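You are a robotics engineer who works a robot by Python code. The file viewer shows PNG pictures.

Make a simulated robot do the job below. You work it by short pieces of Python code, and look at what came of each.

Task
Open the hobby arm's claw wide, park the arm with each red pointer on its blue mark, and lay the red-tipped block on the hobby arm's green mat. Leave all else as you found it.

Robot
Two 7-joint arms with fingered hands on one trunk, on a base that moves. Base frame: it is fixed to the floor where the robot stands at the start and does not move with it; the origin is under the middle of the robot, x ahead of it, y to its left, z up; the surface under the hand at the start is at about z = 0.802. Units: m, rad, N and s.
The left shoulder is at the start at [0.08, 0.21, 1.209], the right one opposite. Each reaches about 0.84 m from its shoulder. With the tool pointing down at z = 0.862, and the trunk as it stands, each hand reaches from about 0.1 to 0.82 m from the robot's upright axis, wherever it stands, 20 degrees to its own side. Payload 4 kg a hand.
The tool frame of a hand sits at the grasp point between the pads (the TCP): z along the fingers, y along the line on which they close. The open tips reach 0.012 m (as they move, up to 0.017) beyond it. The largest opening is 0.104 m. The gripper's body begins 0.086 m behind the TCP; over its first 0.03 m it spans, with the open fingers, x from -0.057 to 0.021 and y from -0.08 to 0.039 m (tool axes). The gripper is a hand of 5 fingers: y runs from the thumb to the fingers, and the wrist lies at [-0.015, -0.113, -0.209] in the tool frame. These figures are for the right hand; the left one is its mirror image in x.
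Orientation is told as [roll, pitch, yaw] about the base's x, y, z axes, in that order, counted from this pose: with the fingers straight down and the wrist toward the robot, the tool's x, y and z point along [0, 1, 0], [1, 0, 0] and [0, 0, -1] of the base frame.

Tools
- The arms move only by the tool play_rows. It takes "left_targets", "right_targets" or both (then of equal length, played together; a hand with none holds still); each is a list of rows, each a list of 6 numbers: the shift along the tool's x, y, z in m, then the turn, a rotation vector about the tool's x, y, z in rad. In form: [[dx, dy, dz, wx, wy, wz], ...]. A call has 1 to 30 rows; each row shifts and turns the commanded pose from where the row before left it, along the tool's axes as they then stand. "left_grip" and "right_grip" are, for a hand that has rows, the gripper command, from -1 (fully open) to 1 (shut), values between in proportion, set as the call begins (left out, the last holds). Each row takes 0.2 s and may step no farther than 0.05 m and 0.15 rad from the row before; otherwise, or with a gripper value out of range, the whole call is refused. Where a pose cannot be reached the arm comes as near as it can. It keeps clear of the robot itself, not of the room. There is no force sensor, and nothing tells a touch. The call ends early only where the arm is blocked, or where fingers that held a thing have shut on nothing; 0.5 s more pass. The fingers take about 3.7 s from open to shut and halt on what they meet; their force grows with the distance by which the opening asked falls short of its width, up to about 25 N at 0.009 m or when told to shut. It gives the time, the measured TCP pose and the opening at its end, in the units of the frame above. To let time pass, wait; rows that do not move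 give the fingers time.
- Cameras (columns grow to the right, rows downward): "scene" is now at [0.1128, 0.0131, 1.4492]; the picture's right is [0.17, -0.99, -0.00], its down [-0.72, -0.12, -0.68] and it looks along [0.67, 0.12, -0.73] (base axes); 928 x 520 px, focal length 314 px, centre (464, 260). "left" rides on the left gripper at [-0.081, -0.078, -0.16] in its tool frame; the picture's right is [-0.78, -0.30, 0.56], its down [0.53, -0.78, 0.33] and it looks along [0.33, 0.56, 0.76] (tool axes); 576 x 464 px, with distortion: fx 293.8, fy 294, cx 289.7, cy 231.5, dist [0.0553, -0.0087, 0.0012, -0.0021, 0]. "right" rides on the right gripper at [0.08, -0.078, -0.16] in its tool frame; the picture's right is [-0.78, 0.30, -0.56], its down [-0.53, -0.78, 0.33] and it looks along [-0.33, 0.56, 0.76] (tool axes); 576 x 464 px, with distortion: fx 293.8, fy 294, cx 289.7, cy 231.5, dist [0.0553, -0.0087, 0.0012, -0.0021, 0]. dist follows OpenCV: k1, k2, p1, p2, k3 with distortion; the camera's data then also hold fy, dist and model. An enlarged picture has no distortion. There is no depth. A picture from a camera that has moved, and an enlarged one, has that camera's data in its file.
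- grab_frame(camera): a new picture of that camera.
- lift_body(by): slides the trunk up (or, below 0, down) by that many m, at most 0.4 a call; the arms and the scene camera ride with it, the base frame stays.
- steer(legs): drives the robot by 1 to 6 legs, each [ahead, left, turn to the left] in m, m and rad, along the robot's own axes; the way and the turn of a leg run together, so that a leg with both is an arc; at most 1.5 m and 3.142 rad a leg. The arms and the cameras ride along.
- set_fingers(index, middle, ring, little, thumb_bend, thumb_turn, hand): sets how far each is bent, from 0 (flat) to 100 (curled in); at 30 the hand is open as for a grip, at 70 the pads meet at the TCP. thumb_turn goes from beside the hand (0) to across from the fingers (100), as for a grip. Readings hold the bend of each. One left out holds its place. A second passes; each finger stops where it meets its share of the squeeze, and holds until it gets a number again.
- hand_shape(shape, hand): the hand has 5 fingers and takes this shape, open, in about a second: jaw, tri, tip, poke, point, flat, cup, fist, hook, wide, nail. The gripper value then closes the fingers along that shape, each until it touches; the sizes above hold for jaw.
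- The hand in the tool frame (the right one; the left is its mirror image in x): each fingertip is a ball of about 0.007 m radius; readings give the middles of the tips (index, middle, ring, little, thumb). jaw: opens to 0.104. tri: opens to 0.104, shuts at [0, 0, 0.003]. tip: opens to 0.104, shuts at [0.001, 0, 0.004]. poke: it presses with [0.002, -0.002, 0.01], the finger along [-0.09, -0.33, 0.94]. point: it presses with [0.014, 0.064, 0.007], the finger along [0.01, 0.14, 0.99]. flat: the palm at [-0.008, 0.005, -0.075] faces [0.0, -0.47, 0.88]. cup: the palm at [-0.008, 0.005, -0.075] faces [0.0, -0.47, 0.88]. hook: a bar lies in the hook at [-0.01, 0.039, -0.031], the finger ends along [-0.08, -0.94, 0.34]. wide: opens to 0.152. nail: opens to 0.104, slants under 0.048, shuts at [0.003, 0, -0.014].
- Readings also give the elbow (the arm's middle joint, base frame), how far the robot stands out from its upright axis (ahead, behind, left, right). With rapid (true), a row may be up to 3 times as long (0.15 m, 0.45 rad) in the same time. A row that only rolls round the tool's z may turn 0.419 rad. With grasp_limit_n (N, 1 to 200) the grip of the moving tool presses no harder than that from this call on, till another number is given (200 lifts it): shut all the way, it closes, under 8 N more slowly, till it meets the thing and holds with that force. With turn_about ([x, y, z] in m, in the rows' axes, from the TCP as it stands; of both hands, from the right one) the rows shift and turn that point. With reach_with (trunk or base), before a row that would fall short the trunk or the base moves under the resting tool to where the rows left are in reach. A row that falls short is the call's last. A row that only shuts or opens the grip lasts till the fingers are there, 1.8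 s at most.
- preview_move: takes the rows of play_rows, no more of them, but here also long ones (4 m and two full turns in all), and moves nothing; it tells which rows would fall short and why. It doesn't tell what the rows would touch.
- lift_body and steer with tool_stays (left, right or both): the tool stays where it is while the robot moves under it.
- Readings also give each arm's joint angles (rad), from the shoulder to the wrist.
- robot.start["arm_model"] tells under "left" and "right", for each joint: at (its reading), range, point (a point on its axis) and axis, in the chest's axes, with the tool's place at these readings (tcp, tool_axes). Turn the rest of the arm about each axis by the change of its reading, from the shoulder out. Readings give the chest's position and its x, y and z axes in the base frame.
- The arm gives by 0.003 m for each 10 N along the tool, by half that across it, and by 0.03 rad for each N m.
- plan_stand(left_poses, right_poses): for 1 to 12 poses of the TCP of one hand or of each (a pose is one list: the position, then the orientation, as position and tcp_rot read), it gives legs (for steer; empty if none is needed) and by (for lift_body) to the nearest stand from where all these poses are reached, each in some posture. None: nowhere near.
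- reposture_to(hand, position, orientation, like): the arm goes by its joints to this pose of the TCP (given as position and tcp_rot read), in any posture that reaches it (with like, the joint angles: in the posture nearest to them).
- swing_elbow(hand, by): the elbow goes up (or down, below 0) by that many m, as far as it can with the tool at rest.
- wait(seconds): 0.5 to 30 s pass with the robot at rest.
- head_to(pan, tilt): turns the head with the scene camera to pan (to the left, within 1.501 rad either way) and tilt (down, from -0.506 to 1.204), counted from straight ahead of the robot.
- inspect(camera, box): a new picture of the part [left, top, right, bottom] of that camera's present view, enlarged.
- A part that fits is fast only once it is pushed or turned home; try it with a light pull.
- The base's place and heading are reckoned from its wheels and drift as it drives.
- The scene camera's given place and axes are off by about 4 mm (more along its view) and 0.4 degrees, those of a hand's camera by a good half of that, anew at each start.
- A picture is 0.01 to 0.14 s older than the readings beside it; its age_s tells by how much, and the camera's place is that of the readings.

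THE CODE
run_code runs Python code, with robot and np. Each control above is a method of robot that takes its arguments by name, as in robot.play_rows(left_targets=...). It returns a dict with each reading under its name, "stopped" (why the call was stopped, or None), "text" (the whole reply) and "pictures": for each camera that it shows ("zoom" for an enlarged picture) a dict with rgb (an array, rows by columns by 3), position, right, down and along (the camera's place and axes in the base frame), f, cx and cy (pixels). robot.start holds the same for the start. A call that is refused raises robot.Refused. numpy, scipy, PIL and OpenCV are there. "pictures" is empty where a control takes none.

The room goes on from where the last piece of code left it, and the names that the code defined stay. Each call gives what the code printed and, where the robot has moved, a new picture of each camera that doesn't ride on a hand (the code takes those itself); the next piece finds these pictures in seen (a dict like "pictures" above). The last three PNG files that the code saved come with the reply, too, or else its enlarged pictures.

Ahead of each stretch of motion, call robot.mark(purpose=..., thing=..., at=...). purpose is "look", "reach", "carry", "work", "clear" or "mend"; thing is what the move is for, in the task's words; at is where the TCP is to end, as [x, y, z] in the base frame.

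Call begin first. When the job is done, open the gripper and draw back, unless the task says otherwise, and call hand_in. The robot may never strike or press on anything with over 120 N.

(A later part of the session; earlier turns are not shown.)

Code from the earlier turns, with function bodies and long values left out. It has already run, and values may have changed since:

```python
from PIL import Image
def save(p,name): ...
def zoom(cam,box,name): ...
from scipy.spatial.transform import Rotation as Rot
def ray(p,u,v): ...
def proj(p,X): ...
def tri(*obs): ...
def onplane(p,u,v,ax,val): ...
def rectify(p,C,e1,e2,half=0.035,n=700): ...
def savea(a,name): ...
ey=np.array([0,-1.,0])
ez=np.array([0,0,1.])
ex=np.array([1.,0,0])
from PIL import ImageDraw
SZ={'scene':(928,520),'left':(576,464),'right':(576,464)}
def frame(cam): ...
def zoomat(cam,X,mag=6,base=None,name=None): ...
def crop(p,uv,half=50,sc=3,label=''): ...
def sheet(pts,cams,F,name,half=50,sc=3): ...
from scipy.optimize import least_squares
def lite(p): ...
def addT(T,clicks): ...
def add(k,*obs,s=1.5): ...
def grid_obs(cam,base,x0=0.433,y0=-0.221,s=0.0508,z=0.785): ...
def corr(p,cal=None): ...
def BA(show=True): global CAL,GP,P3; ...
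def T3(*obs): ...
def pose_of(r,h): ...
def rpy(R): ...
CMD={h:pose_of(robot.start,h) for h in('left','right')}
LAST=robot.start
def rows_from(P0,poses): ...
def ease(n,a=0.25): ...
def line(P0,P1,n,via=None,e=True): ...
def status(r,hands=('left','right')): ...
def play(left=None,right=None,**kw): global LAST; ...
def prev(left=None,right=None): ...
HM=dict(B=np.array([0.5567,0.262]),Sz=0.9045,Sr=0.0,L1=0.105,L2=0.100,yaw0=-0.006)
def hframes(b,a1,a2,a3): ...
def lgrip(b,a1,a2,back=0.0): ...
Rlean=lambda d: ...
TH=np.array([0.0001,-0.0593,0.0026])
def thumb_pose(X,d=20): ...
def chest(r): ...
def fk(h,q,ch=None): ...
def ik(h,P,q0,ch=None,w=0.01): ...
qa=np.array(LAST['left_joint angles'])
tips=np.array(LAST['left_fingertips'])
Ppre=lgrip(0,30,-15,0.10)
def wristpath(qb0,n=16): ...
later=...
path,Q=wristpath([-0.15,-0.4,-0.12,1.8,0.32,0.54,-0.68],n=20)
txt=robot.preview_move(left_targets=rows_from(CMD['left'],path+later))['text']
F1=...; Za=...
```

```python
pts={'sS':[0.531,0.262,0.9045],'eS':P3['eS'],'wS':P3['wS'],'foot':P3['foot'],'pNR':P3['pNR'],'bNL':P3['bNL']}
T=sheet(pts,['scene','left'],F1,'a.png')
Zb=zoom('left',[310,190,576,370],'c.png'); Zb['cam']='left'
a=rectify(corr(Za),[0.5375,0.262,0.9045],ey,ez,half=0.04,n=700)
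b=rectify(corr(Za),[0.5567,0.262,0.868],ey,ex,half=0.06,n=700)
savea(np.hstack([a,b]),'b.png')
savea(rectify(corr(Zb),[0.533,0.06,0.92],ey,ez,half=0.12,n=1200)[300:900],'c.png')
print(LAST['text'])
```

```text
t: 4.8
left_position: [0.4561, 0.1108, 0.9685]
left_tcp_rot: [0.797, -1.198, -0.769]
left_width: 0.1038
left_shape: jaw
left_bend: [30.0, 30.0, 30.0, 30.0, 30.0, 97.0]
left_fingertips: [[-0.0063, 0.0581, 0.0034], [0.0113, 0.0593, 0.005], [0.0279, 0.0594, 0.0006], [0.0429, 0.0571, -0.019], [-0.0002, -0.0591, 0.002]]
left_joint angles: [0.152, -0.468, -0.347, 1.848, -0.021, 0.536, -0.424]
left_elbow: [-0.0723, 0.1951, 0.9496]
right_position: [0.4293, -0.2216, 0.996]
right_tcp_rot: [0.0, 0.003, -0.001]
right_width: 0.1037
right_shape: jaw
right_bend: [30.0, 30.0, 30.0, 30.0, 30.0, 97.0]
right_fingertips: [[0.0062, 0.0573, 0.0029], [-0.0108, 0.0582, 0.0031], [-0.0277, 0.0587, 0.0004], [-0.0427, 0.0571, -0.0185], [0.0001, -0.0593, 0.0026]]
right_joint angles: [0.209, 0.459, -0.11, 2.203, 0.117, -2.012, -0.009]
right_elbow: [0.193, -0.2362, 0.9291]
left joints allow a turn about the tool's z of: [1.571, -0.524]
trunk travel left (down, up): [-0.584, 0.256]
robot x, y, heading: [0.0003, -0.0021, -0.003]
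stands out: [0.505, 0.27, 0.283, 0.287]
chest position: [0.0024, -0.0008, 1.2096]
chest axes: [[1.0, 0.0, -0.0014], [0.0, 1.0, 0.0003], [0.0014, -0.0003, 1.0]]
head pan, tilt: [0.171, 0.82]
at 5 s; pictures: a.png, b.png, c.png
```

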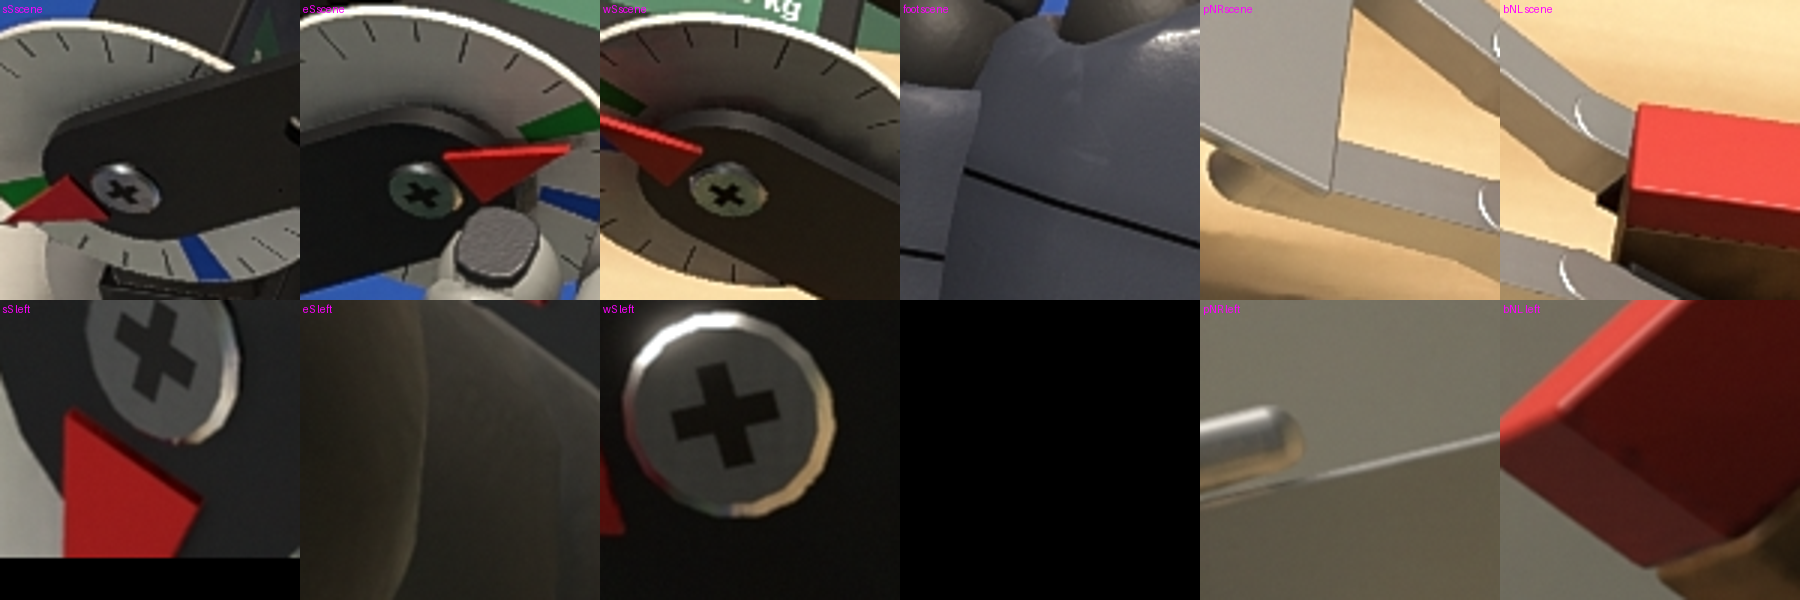

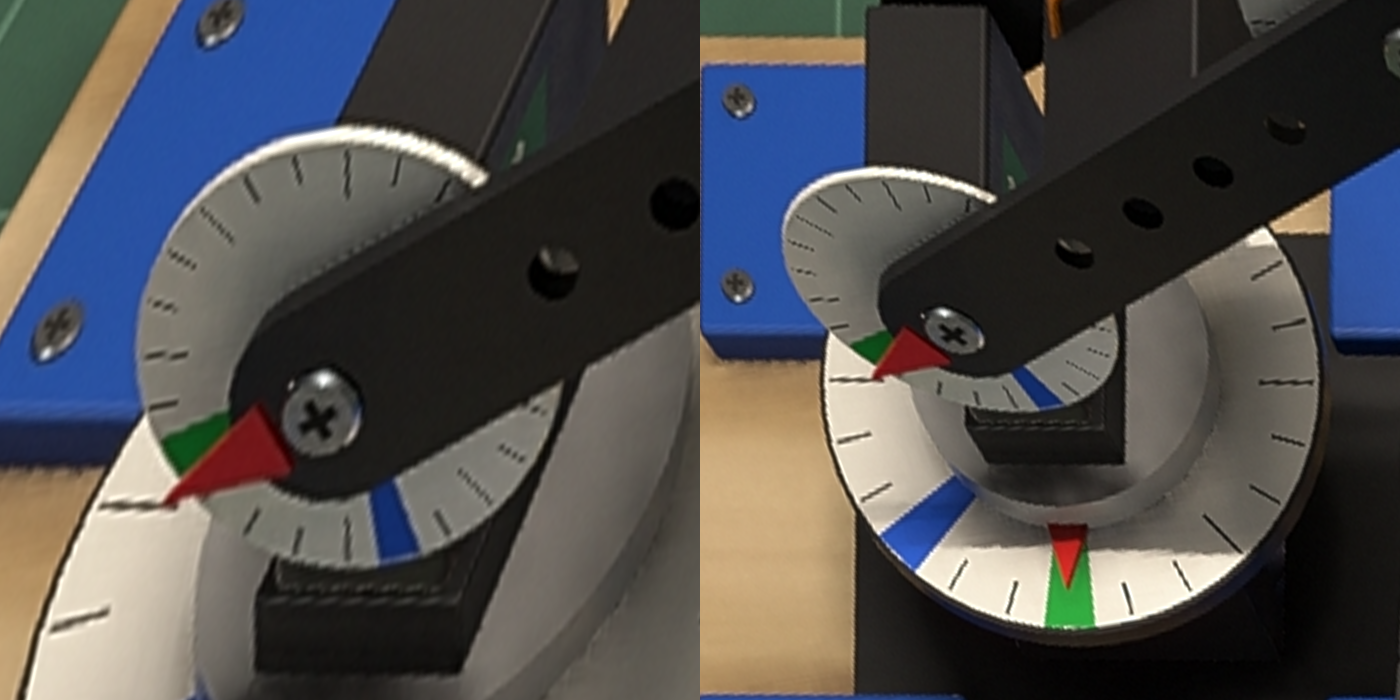

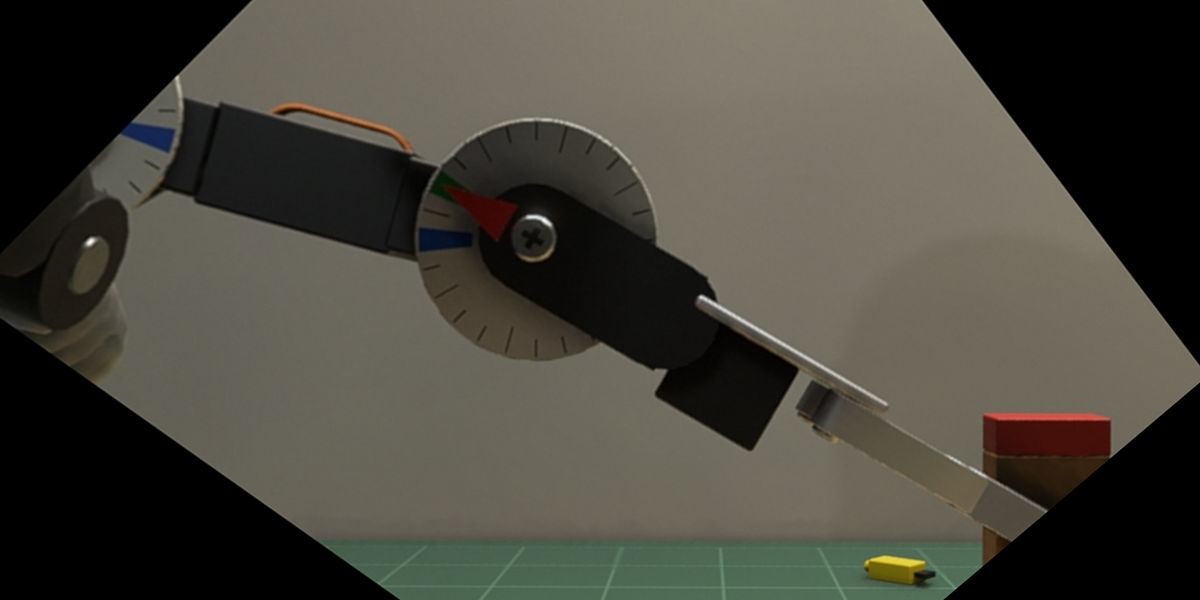

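```python
addT(T,[(123,191),(422,195),(726,195),(155,357),(725,416)])
BA(False)
for k in('sS','eS','wS','pNR','pFR','bNL','bFL','bNR','bFR','bbNL','FR','NR'): print(k,P3[k])
print(np.linalg.norm(P3['eS']-P3['sS']),np.linalg.norm(P3['eS']-P3['wS']))
CMD['left']=Ppre
later=[lgrip(0,30,-15),lgrip(0,30,30),lgrip(-22,38,38),lgrip(-45,45,45),lgrip(-45,75,75),lgrip(-45,90,90),lgrip(-45,105,105),lgrip(-45,110,115),lgrip(-45,105,105,0.05),lgrip(-45,105,105,0.1)]
prev(left=later)
for dch in ([0,0,0],[0,0,0.1],[-0.05,0.15,0],[0,0.2,0.05]):
    ch=chest(LAST); ch=(ch[0]+dch,ch[1]); q=np.array(LAST['left_joint angles']); print(dch)
    for P in later:
        q,e=ik('left',P,q,ch); pts=fk('left',q,ch)[2]; print(q.round(2),round(e,4),'elbow',pts[3].round(3),'wrist',pts[5].round(3))
```

```text
rms 0.4507953112258627 3.4102385662932364
{'scene': array([ 0.0007, -0.0014,  0.0008,  0.0042,  0.0038,  0.0035]), 'left': array([ 0.0006,  0.0001, -0.0054, -0.0004,  0.001 ,  0.0041]), 'right': array([-0.001 ,  0.0008, -0.0024,  0.0014, -0.0011, -0.0012])}
grid [ 0.4268 -0.2181  0.8021  0.05   -0.007 ]
sS [0.5306 0.2615 0.9049]
eS [0.5298 0.1705 0.9574]
wS [0.5293 0.0736 0.9313]
pNR [0.5293 0.0034 0.8989]
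pFR [0.5803 0.0031 0.8983]
bNL [ 0.5477 -0.0225  0.8945]
bFL [ 0.5607 -0.0226  0.8951]
bNR [ 0.5478 -0.0466  0.8947]
bFR [ 0.5609 -0.0467  0.8946]
bbNL [ 0.5478 -0.0227  0.8207]
FR [ 0.634  -0.1047  0.8209]
NR [ 0.4739 -0.1034  0.8212]
0.10505960873623099 0.10036620464031473
left hand would fall short: row 7, 8, 9, 10 (row 7: joint 2, 7 at its end (1 is at the shoulder); short by 0.01 m and 0.07 rad; another posture of the arm reaches the last pose; with reach_with the robot looks for a place from which the rows are in reach)
left fingertips at the last pose, as now bent (base frame): [[0.585, 0.407, 1.048], [0.584, 0.403, 1.031], [0.579, 0.404, 1.014], [0.564, 0.417, 0.999], [0.485, 0.351, 1.071]]
[0, 0, 0]
[ 0.19 -0.11 -0.4   1.54  0.15  0.52 -0.49] 0.0 elbow [0.028 0.207 0.914] wrist [0.322 0.145 0.893]
[ 0.19 -0.07 -0.55  1.63  0.95  0.64 -0.53] 0.0001 elbow [0.04  0.213 0.912] wrist [0.321 0.108 0.931]
[-0.82 -0.34  0.61  1.85  0.49  0.31  0.39] 0.0004 elbow [-0.008  0.287  0.933] wrist [0.283 0.212 0.953]
[-1.42 -0.94  1.01  1.81  0.56  0.56  1.05] 0.0001 elbow [0.025 0.452 1.04 ] wrist [0.29  0.328 0.97 ]
[-1.56 -1.15  1.19  1.8   0.9   0.34  1.48] 0.0 elbow [0.059 0.486 1.094] wrist [0.327 0.365 1.033]
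[-1.61 -1.15  1.33  1.71  0.4   0.21  2.28] 0.0004 elbow [0.071 0.486 1.092] wrist [0.353 0.39  1.052]
[-1.68 -1.15  1.4   1.57 -0.07  0.25  3.  ] 0.057 elbow [0.09  0.486 1.091] wrist [0.38  0.415 1.052]
[-1.72 -1.15  1.38  1.5   0.09  0.26  3.  ] 0.1659 elbow [0.101 0.485 1.091] wrist [0.389 0.419 1.039]
[-1.57 -1.15  1.38  1.53 -0.09  0.39  3.  ] 0.0934 elbow [0.059 0.485 1.091] wrist [0.355 0.457 1.043]
[-1.48 -1.15  1.38  1.46 -0.11  0.54  3.  ] 0.131 elbow [0.035 0.482 1.091] wrist [0.33  0.499 1.035]
[0, 0, 0.1]
[ 0.14 -0.02 -0.38  1.12  0.16  0.85 -0.45] 0.0001 elbow [0.053 0.213 1.01 ] wrist [0.322 0.145 0.893]
[ 0.09 -0.03 -0.47  1.26  0.73  0.87 -0.18] 0.0 elbow [0.052 0.216 1.01 ] wrist [0.321 0.108 0.931]
[-0.33 -0.25  0.24  1.5  -0.06  0.61  0.82] 0.0003 elbow [-0.009  0.235  1.023] wrist [0.283 0.212 0.952]
[-1.22 -0.57  1.01  1.48 -0.1   0.76  1.41] 0.0001 elbow [0.006 0.364 1.062] wrist [0.29  0.328 0.97 ]
[-1.49 -0.8   1.18  1.54  0.19  0.46  1.88] 0.0 elbow [0.042 0.428 1.106] wrist [0.327 0.365 1.033]
[-1.62 -0.95  1.22  1.48  0.33  0.4   2.14] 0.0 elbow [0.074 0.458 1.14 ] wrist [0.353 0.39  1.053]
[-1.76 -1.1   1.19  1.35  0.46  0.42  2.44] 0.0 elbow [0.112 0.479 1.18 ] wrist [0.382 0.419 1.062]
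[-1.81 -1.15  1.18  1.28  0.4   0.43  2.71] 0.0 elbow [0.129 0.483 1.195] wrist [0.395 0.432 1.065]
[-1.66 -1.13  1.16  1.31  0.33  0.54  2.57] 0.0 elbow [0.086 0.484 1.188] wrist [0.357 0.462 1.058]
[-1.59 -1.15  1.15  1.24  0.25  0.67  2.66] 0.0 elbow [0.066 0.487 1.195] wrist [0.332 0.505 1.055]
[-0.05, 0.15, 0]
[-0.49  0.28 -0.2   1.15  0.87  0.76 -1.16] 0.0002 elbow [0.088 0.333 0.916] wrist [0.322 0.145 0.893]
[-0.62  0.35 -0.14  1.18  1.2   0.99 -0.74] 0.0 elbow [0.101 0.312 0.922] wrist [0.321 0.108 0.931]
[-0.47  0.05 -0.06  1.6   1.01  0.44 -0.38] 0.0001 elbow [0.026 0.363 0.909] wrist [0.283 0.212 0.953]
[-0.24 -0.04  0.11  1.75  1.95 -0.4  -1.05] 0.0003 elbow [-0.002  0.365  0.911] wrist [0.29  0.328 0.971]
[-0.23  0.15  0.27  1.78  1.08 -0.53  0.31] 0.0003 elbow [0.053 0.349 0.91 ] wrist [0.327 0.365 1.033]
[-0.19  0.27  0.33  1.72  0.93 -0.7   0.66] 0.0001 elbow [0.09  0.342 0.916] wrist [0.353 0.39  1.052]
[-0.13  0.39  0.38  1.61  0.88 -0.85  0.9 ] 0.0 elbow [0.125 0.34  0.926] wrist [0.382 0.418 1.062]
[-0.11  0.45  0.4   1.55  0.84 -0.94  1.05] 0.0 elbow [0.142 0.34  0.932] wrist [0.395 0.432 1.065]
[-0.04  0.35  0.43  1.66  0.98 -0.97  0.82] 0.0 elbow [0.114 0.347 0.922] wrist [0.357 0.462 1.058]
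[ 0.05  0.32  0.49  1.69  1.07 -1.1   0.76] 0.0 elbow [0.109 0.354 0.92 ] wrist [0.332 0.505 1.055]
[0, 0.2, 0.05]
[-0.67  0.3  -0.24  0.96  0.94  1.02 -1.17] 0.0002 elbow [0.137 0.37  0.967] wrist [0.322 0.145 0.893]
[-0.78  0.37 -0.19  1.    1.2   1.24 -0.66] 0.0 elbow [0.147 0.349 0.973] wrist [0.321 0.108 0.931]
[-0.68  0.01 -0.09  1.47  1.    0.73 -0.36] 0.0001 elbow [0.068 0.422 0.96 ] wrist [0.283 0.212 0.953]
[-1.48 -0.32  0.82  1.7   0.61  0.39  0.43] 0.0003 elbow [0.055 0.515 0.979] wrist [0.29  0.328 0.97 ]
[-1.47 -0.2   1.14  1.81  0.85 -0.07  0.66] 0.0001 elbow [0.055 0.475 0.967] wrist [0.327 0.365 1.033]
[-1.23  0.07  1.21  1.79  0.98 -0.47  0.57] 0.0001 elbow [0.067 0.39  0.96 ] wrist [0.353 0.39  1.053]
[-0.98  0.29  1.21  1.72  0.88 -0.77  0.71] 0.0 elbow [0.108 0.334 0.97 ] wrist [0.382 0.418 1.062]
[-0.89  0.38  1.21  1.68  0.81 -0.91  0.84] 0.0 elbow [0.131 0.317 0.978] wrist [0.395 0.432 1.065]
[-0.95  0.16  1.25  1.78  1.03 -0.83  0.7 ] 0.0 elbow [0.088 0.365 0.963] wrist [0.357 0.462 1.058]
[-0.91  0.05  1.3   1.81  1.18 -0.89  0.66] 0.0 elbow [0.07  0.391 0.96 ] wrist [0.332 0.505 1.055]
at 5 s; pictures: scene
```

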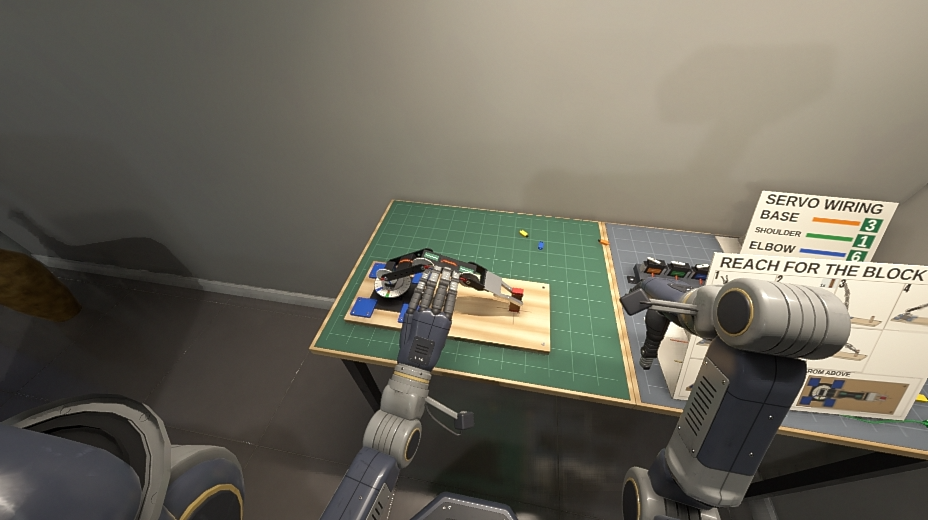

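```python
HM.update(B=np.array([0.5565,0.2613]),Sz=0.9049,yaw0=-0.007)
robot.mark(purpose='reach',thing="hobby arm's forearm",at=[float(v) for v in lgrip(0,30,-15)[0]])
r=robot.lift_body(by=0.115,tool_stays='both'); LAST=r; status(r); print(r['chest position'],r['chest axes'])
later=[lgrip(0,30,-15),lgrip(0,30,30),lgrip(-22,38,38),lgrip(-45,45,45),lgrip(-45,75,75),lgrip(-45,90,90),lgrip(-45,105,105),lgrip(-45,110,115),lgrip(-45,105,105,0.05),lgrip(-45,105,105,0.1)]
for h in CMD: CMD[h]=pose_of(r,h)
prev(left=later)
F2={c:frame(c) for c in SZ}
pts={'sS':P3['sS'],'eS':P3['eS'],'wS':P3['wS'],'FR':P3['FR'],'NR':P3['NR'],'bNR':P3['bNR']}
def sheet(pts,cams,F,name,half=50,sc=3):
    T={};n=2*half*sc
    im=Image.new('RGB',(n*len(pts),n*len(cams)))
    for i,(k,X) in enumerate(pts.items()):
        for j,c in enumerate(cams):
            if (np.asarray(X)-F[c]['position'])@F[c]['along']<0.02: continue
            p=zoomat(c,X,6,F[c])
            if p is None: continue
            t,o=crop(p,proj(corr(p),X),half,sc,k+' '+c); im.paste(t,(i*n,j*n)); T[(i,j)]=(k,p,o,sc,n)
    im.save(name); return T
T=sheet(pts,['scene','left','right'],F2,'a.png')
```

```text
t 7.2 stopped None
left [0.4559 0.1105 0.9682] err mm [-0.3883  1.7563  0.4615] rot err deg [ 0.1789 -0.1205 -0.0201] w 0.1038 [30.0, 30.0, 30.0, 30.0, 30.0, 97.0]
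   q [0.178, -0.358, -0.342, 1.393, -0.017, 0.894, -0.394] elbow [-0.0383, 0.1939, 1.0474] tips [[-0.0063, 0.0581, 0.0034], [0.0113, 0.0593, 0.005], [0.0279, 0.0594, 0.0006], [0.0429, 0.0571, -0.019], [-0.0002, -0.0591, 0.002]]
right [ 0.4297 -0.2214  0.9957] err mm [ 0.3  0.2 -0.2] rot err deg [ 0.0001  0.1146 -0.    ] w 0.1037 [30.0, 30.0, 30.0, 30.0, 30.0, 97.0]
   q [0.232, 0.061, -0.126, 2.1, 0.07, -1.518, -0.084] elbow [0.0758, -0.2101, 1.0221] tips [[0.0062, 0.0573, 0.0029], [-0.0108, 0.0582, 0.0031], [-0.0277, 0.0587, 0.0004], [-0.0427, 0.0571, -0.0185], [0.0001, -0.0593, 0.0026]]
[0.0029, -0.0001, 1.3229] [[1.0, 0.0, -0.0013], [0.0, 1.0, 0.0002], [0.0013, -0.0002, 1.0]]
every row is in reach
left fingertips at the last pose, as now bent (base frame): [[0.586, 0.405, 1.047], [0.584, 0.402, 1.03], [0.58, 0.403, 1.013], [0.565, 0.415, 0.998], [0.485, 0.35, 1.07]]
at 7 s; pictures: scene, a.png
```

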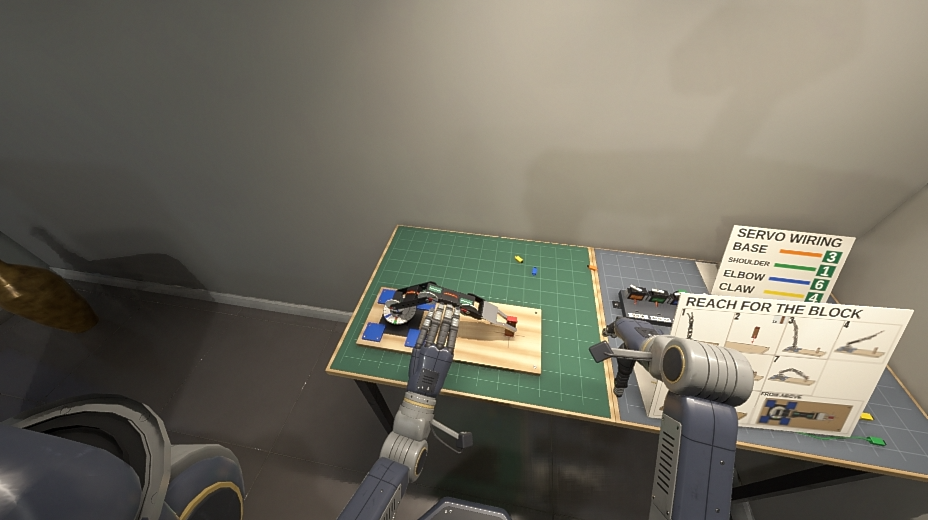

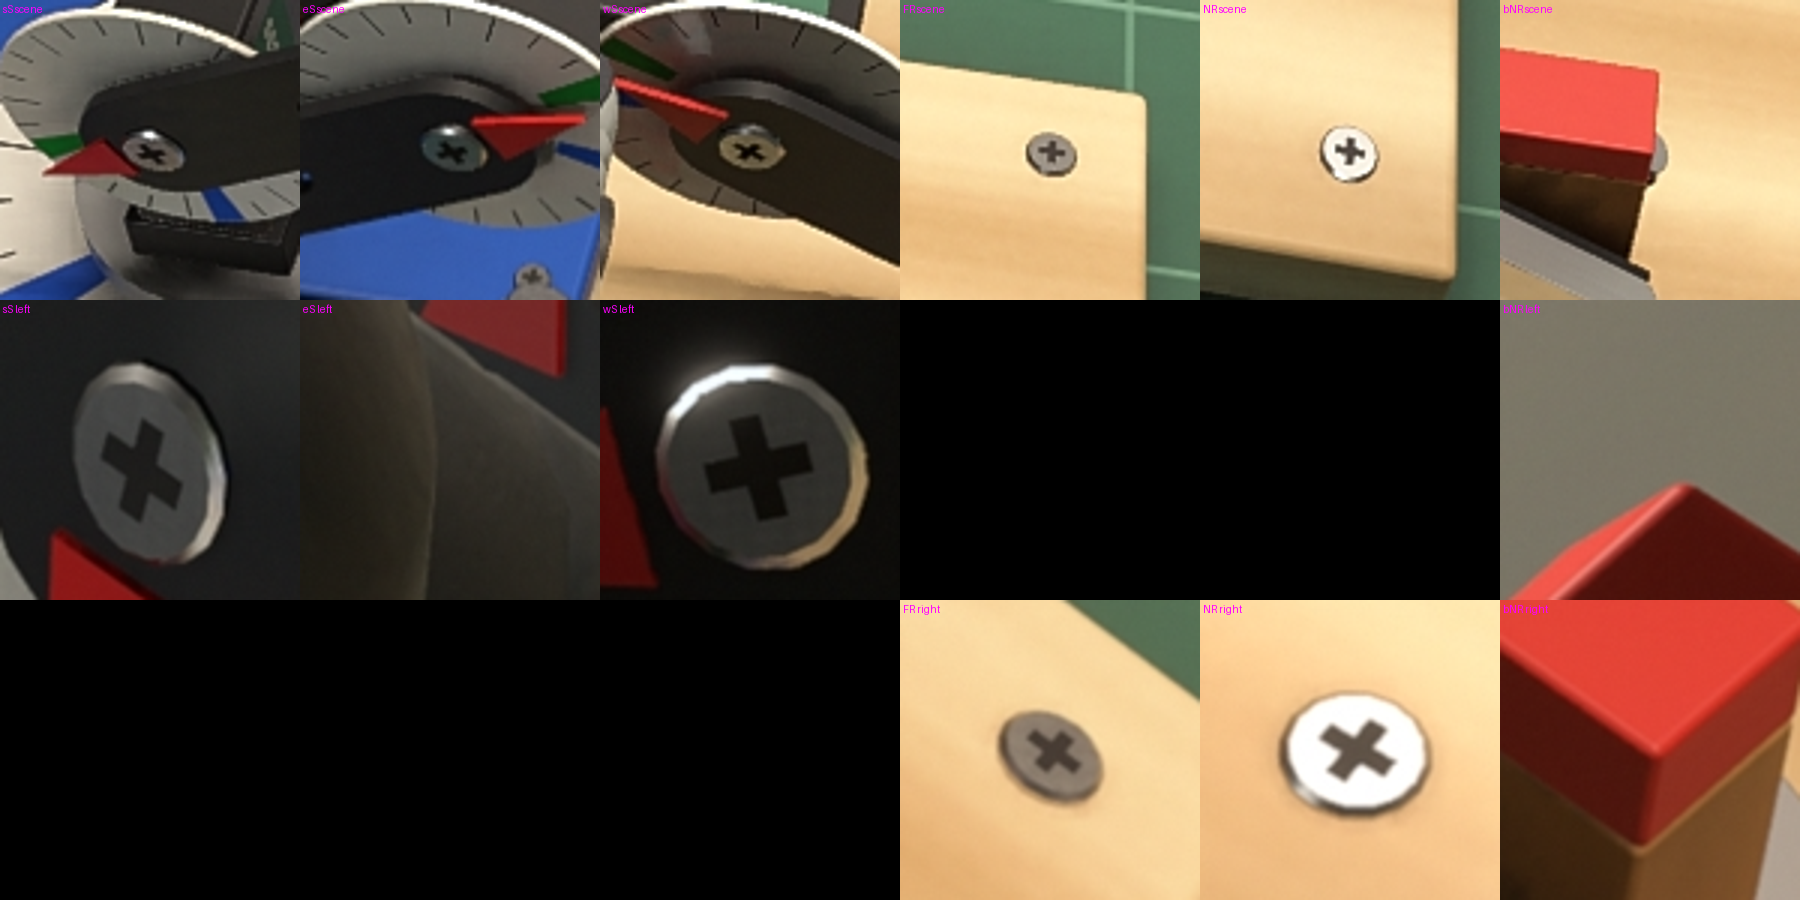

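```python
addT(T,[(152,153),(452,151),(749,151),(1051,152),(1350,151),(1653,153),(141,471),(758,468),(1054,751),(1356,748),(1657,752)])
BA(False)
for k in('sS','eS','wS','pNR','pFR','bNL','bFL'): print(k,P3[k])
GS=0.060
Tin=np.array([0.5545,-0.0055,0.8855]); zt=Rlean(20)[:,2]
Ph=thumb_pose(Tin-0.028*zt)
robot.mark(purpose='reach',thing="hobby arm's claw (the other hand steadies the forearm)",at=[float(v) for v in thumb_pose(Tin)[0]])
play(left=line(CMD['left'],lgrip(0,30,-15),14),right=line(CMD['right'],Ph,14,via=[Ph[0]-0.07*zt]),left_grip=-0.35)
F3={c:frame(c) for c in SZ}
save(F3['right'],'a.png')
Zl=zoomat('left',[0.55,0.11,0.94],2.2,F3['left'],'b.png')
Zs=zoomat('scene',[0.55,0.06,0.92],6,F3['scene'],'c.png')
```

```text
rms 0.5966052717314182 6.027634045787745
{'scene': array([ 0.0006, -0.0013,  0.0015,  0.0043,  0.0036,  0.0029]), 'left': array([ 0.0006, -0.    , -0.0048, -0.0007,  0.0008,  0.0037]), 'right': array([-0.0013,  0.0006, -0.0018,  0.0019, -0.0013, -0.0015])}
grid [ 0.4274 -0.2179  0.8018  0.05   -0.0065]
sS [0.5303 0.2614 0.9051]
eS [0.5302 0.1707 0.9569]
wS [0.5296 0.0739 0.9309]
pNR [0.5297 0.0036 0.8984]
pFR [0.5807 0.0033 0.8979]
bNL [ 0.5481 -0.0223  0.894 ]
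bFL [ 0.5611 -0.0224  0.8947]
t 11.1 stopped None
left [0.5524 0.111  0.9432] err mm [-0.1587 -1.2348  0.5791] rot err deg [ 0.0979 -0.2017  0.0374] w 0.0711 [43.0, 43.0, 43.0, 43.0, 43.0, 99.0]
   q [0.199, -0.01, -0.468, 1.066, 0.183, 0.902, -0.461] elbow [0.0558, 0.2147, 1.0232] tips [[-0.0056, 0.0417, 0.0038], [0.0112, 0.0431, 0.004], [0.0272, 0.0435, 0.0], [0.0429, 0.0442, -0.0127], [-0.0006, -0.0429, 0.0028]]
right [ 0.6121 -0.016   0.9165] err mm [-1.7     0.0598  2.2796] rot err deg [-0.1753 -0.3439  0.1141] w 0.1037 [30.0, 30.0, 30.0, 30.0, 30.0, 97.0]
   q [-0.127, 0.532, -0.215, 1.162, 0.185, -0.958, 0.421] elbow [0.2141, -0.1964, 1.0535] tips [[0.0062, 0.0573, 0.0029], [-0.0108, 0.0582, 0.0031], [-0.0277, 0.0587, 0.0004], [-0.0427, 0.0571, -0.0185], [0.0001, -0.0593, 0.0026]]
at 11 s; pictures: scene, a.png, b.png, c.png
```

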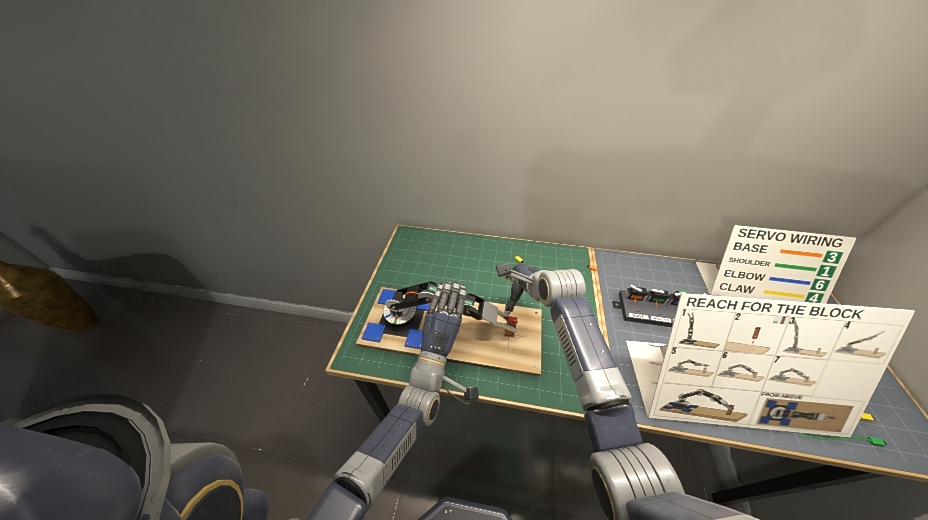

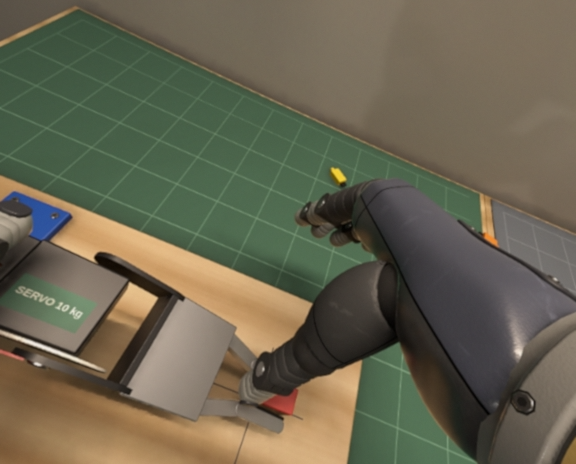

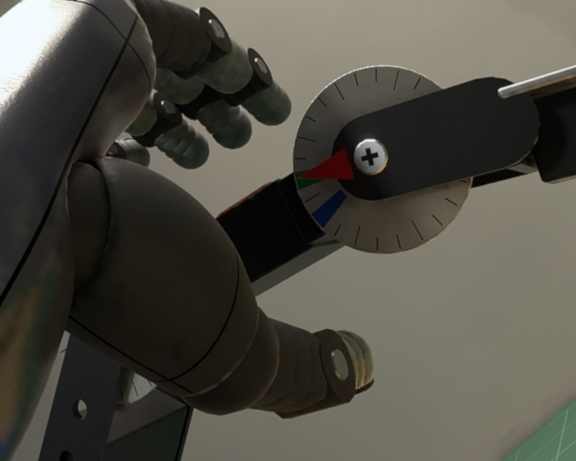

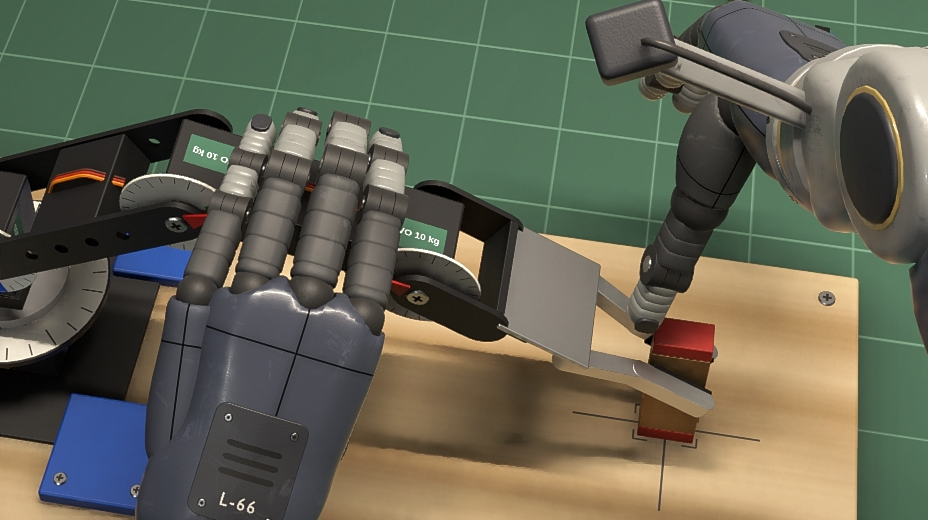

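```python
robot.mark(purpose='reach',thing="hobby arm's forearm",at=[float(v) for v in lgrip(0,30,-15)[0]])
r=robot.set_fingers(hand='left',index=70,middle=70,ring=70,thumb_bend=70); LAST=r; status(r)
F3={c:frame(c) for c in SZ}
p,R=pose_of(r,'right'); Tt=p+R@TH; print('thumb tip',Tt)
print('knuckle cap',T3((Zs,647,264),(F3['right'],261,369)))
def circ(p,items,name=None):
    im=Image.fromarray(np.asarray(p['rgb']).astype('uint8')); d=ImageDraw.Draw(im); q=corr(p)
    for X,rr,col in items:
        X=np.asarray(X); w=X-q['position']; w/=np.linalg.norm(w); a=np.cross(w,q['down']); a/=np.linalg.norm(a); b=np.cross(w,a)
        t=np.linspace(0,2*np.pi,40)[:,None]; d.line([tuple(x) for x in proj(q,X+rr*(np.cos(t)*a+np.sin(t)*b))],fill=col)
    if name: im.save(name)
    return np.asarray(im)
it=[(Tt,0.007,(0,255,255)),(Tin,0.007,(255,0,255)),(P3['bNL'],0.0005,(0,0,255)),(P3['pNR'],0.0005,(0,0,255)),(P3['pFR'],0.0005,(0,0,255))]
circ(zoomat('right',Tin,3.5,F3['right']),it,'a.png')
circ(zoomat('scene',[0.55,0.06,0.92],6,F3['scene']),it,'b.png')
Zl=zoomat('left',[0.55,0.11,0.94],2.2,F3['left'],'c.png')
```

```text
t 12.5 stopped None
left [0.5515 0.1117 0.9416] err mm [-1.0587 -0.5348 -1.0209] rot err deg [ 0.3149 -0.0141 -0.1389] w 0.0186 [59.0, 60.0, 62.0, 43.0, 71.0, 100.0]
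   q [0.199, -0.012, -0.466, 1.066, 0.178, 0.899, -0.461] elbow [0.057, 0.2153, 1.0239] tips [[-0.0069, 0.0185, 0.0076], [0.0114, 0.0176, 0.007], [0.0289, 0.0157, 0.0017], [0.0429, 0.0442, -0.0127], [-0.0027, -0.0155, 0.0067]]
right [ 0.6121 -0.0157  0.9166] err mm [-1.7     0.3598  2.3796] rot err deg [-0.1753 -0.3439  0.1141] w 0.1037 [30.0, 30.0, 30.0, 30.0, 30.0, 97.0]
   q [-0.127, 0.532, -0.215, 1.164, 0.185, -0.96, 0.421] elbow [0.2141, -0.1964, 1.0535] tips [[0.0062, 0.0573, 0.0029], [-0.0108, 0.0582, 0.0031], [-0.0277, 0.0587, 0.0004], [-0.0427, 0.0571, -0.0185], [0.0001, -0.0593, 0.0026]]
thumb tip [ 0.5528 -0.0148  0.9138]
knuckle cap (array([ 0.5564, -0.0143,  0.9374]), array([0.0004, 0.0004]))
at 13 s; pictures: scene, a.png, b.png, c.png
```

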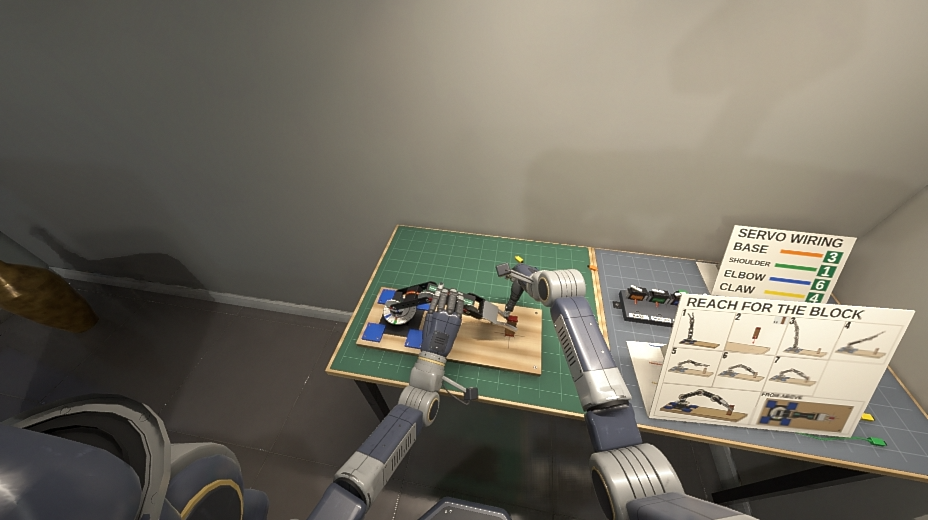

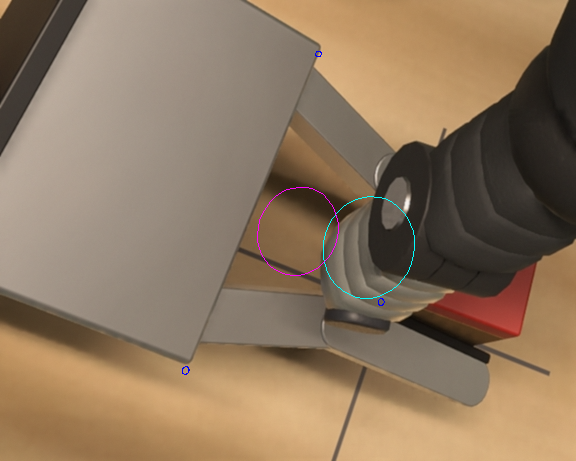

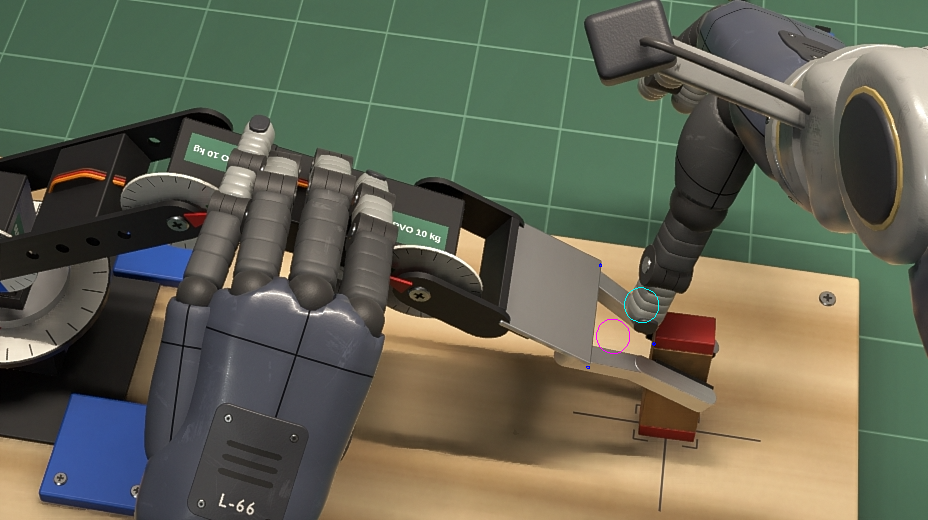

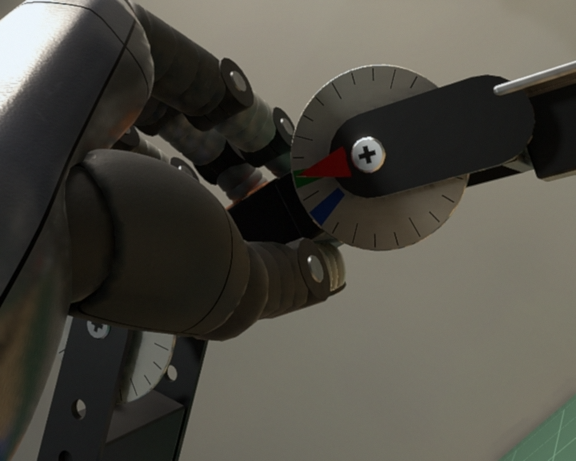

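```python
pts={k:P3[k] for k in('pNR','pFR','bNR','bbNR','wS','eS')}
T=sheet(pts,['scene','right','left'],F3,'a.png')
def triT(T,*clicks):
    n=list(T.values())[0][4]; obs=[]
    for x,y in clicks:
        k,p,o,sc,n=T[(int(x//n),int(y//n))]; obs.append((p,o[0]+(x%n+0.5)/sc-0.5,o[1]+(y%n+0.5)/sc-0.5))
    return T3(*obs)
save(F3['left'],'b.png')
```

```text
at 13 s; pictures: a.png, b.png
```

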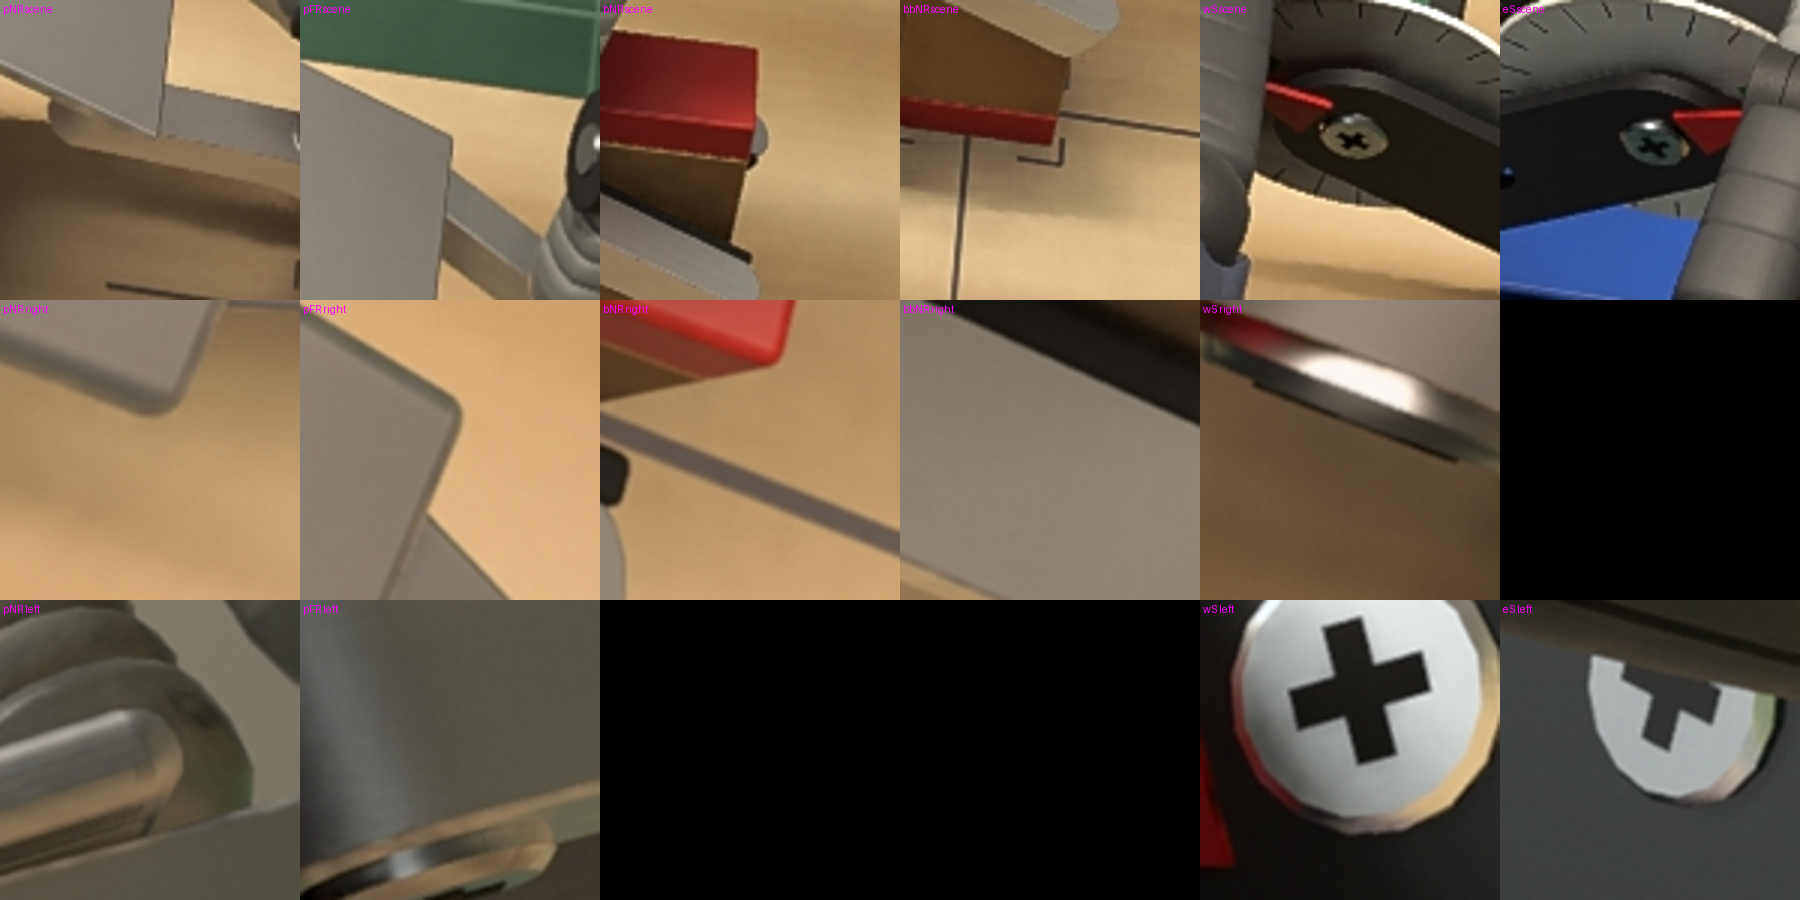

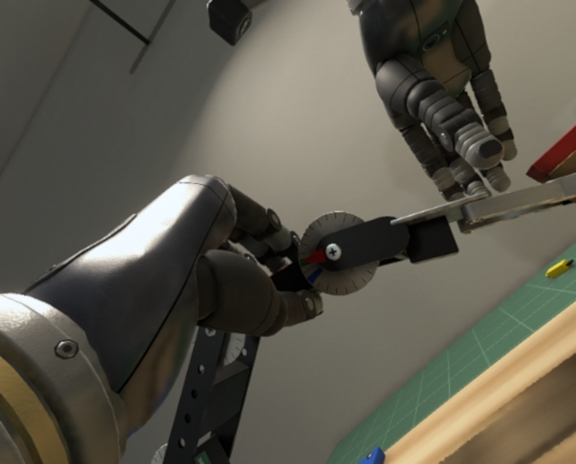

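```python
a=triT(T,(158,134),(162,398)); b=triT(T,(452,138),(457,412)); print(a,b,'blk',triT(T,(753,130),(776,358)),'wS',triT(T,(1353,141),(1359,691)))
Tin=np.array([0.5545,-0.0055,0.8855])+((a[0]+b[0])-(P3['pNR']+P3['pFR']))/2+[0.002,0,0]
print(Tin)
def sync(h): CMD[h]=pose_of(LAST,h)
sync('right')
robot.mark(purpose='reach',thing="hobby arm's claw",at=[float(v) for v in thumb_pose(Tin)[0]])
play(right=line(CMD['right'],thumb_pose(Tin),6))
def clawlook():
    global Zr,Zs,FF
    FF={c:frame(c) for c in SZ}
    Zr=zoomat('right',Tin+[0,-0.005,0],2.5,FF['right'],'a.png')
    Zs=zoomat('scene',[0.55,0.06,0.92],6,FF['scene'],'b.png')
    save(FF['left'],'c.png')
clawlook()
```

```text
(array([0.531 , 0.0036, 0.9006]), array([0.0004, 0.0004])) (array([0.5814, 0.0035, 0.9002]), array([0.0002, 0.0002])) blk (array([ 0.5511, -0.0464,  0.895 ]), array([0.0002, 0.0002])) wS (array([0.5304, 0.0731, 0.9322]), array([0.0006, 0.0006]))
[ 0.5575 -0.0054  0.8878]
t 14.2 stopped None
left [0.5521 0.1097 0.9429] err mm [-0.4587 -2.5348  0.2791] rot err deg [ 0.103  -0.3698 -0.0998] w 0.0192 [59.0, 60.0, 62.0, 43.0, 71.0, 100.0]
   q [0.197, -0.009, -0.469, 1.063, 0.185, 0.906, -0.463] elbow [0.0596, 0.2131, 1.022] tips [[-0.0073, 0.0171, 0.0067], [0.0114, 0.0169, 0.0069], [0.0289, 0.0157, 0.0017], [0.0429, 0.0442, -0.0127], [-0.0001, -0.0166, 0.0055]]
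right [ 0.6173 -0.008   0.8912] err mm [ 0.5071 -1.5702  1.0399] rot err deg [ 0.3402 -0.1715  0.1151] w 0.1037 [30.0, 30.0, 30.0, 30.0, 30.0, 97.0]
   q [-0.145, 0.543, -0.215, 1.059, 0.197, -0.866, 0.417] elbow [0.2172, -0.1961, 1.055] tips [[0.0062, 0.0573, 0.0029], [-0.0108, 0.0582, 0.0031], [-0.0277, 0.0587, 0.0004], [-0.0427, 0.0571, -0.0185], [0.0001, -0.0593, 0.0026]]
at 14 s; pictures: scene, a.png, b.png, c.png
```

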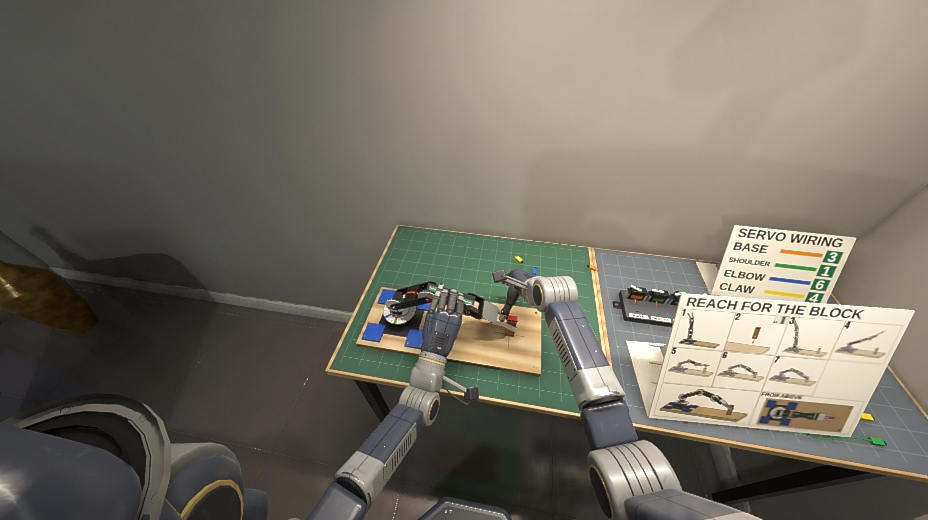

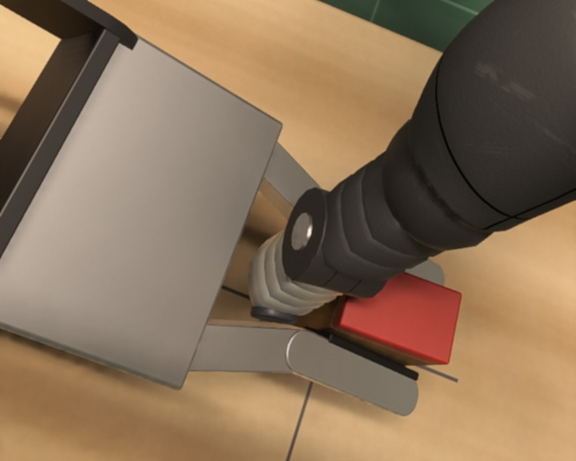

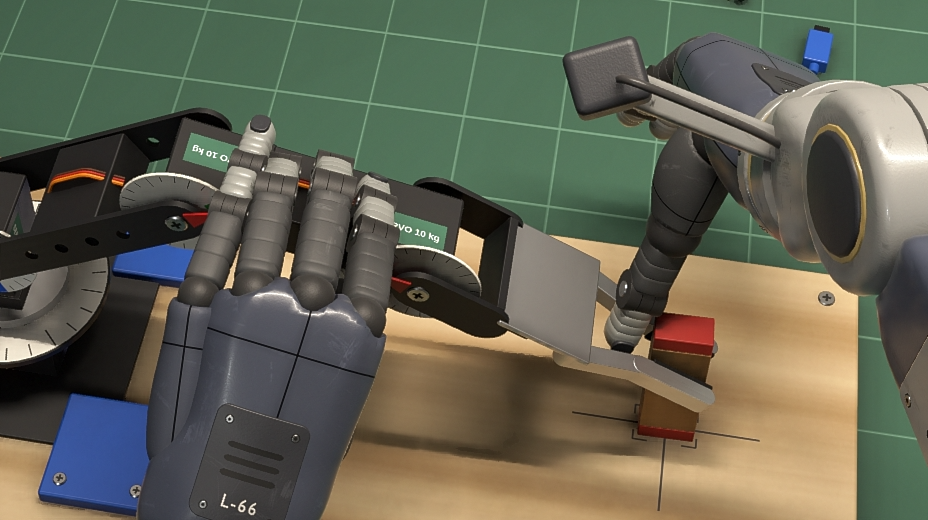

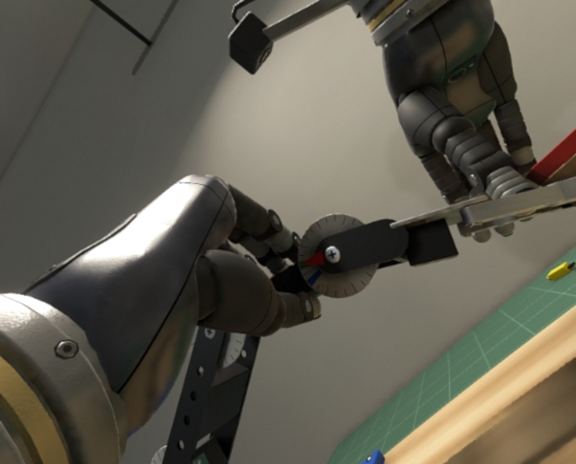

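```python
def shifted(h,d): return (CMD[h][0]+np.asarray(d,float),CMD[h][1])
robot.mark(purpose='work',thing="hobby arm's claw",at=[float(v) for v in CMD['right'][0]+[-0.022,0.002,-0.001]])
play(right=line(CMD['right'],shifted('right',[-0.009,0.001,-0.001]),5))
clawlook()
```

```text
t 15.7 stopped None
left [0.5503 0.111  0.9419] err mm [-2.2587 -1.2348 -0.7209] rot err deg [ 0.103  -0.3698 -0.0998] w 0.0192 [59.0, 60.0, 62.0, 43.0, 71.0, 100.0]
   q [0.197, -0.012, -0.468, 1.065, 0.183, 0.908, -0.463] elbow [0.0578, 0.2124, 1.0216] tips [[-0.0073, 0.0171, 0.0067], [0.0114, 0.0169, 0.0069], [0.0289, 0.0157, 0.0017], [0.0429, 0.0442, -0.0127], [-0.0001, -0.0166, 0.0055]]
right [ 0.6072 -0.0058  0.8889] err mm [-0.5929 -0.3702 -0.2601] rot err deg [ 0.1681  0.3438 -0.0005] w 0.0993 [30.0, 30.0, 30.0, 30.0, 33.0, 97.0]
   q [-0.15, 0.52, -0.216, 1.089, 0.185, -0.881, 0.433] elbow [0.2125, -0.1947, 1.0518] tips [[0.0062, 0.0573, 0.0029], [-0.0108, 0.0582, 0.0031], [-0.0277, 0.0587, 0.0004], [-0.0427, 0.0571, -0.0185], [-0.0007, -0.0579, 0.0024]]
at 16 s; pictures: scene, a.png, b.png, c.png
```

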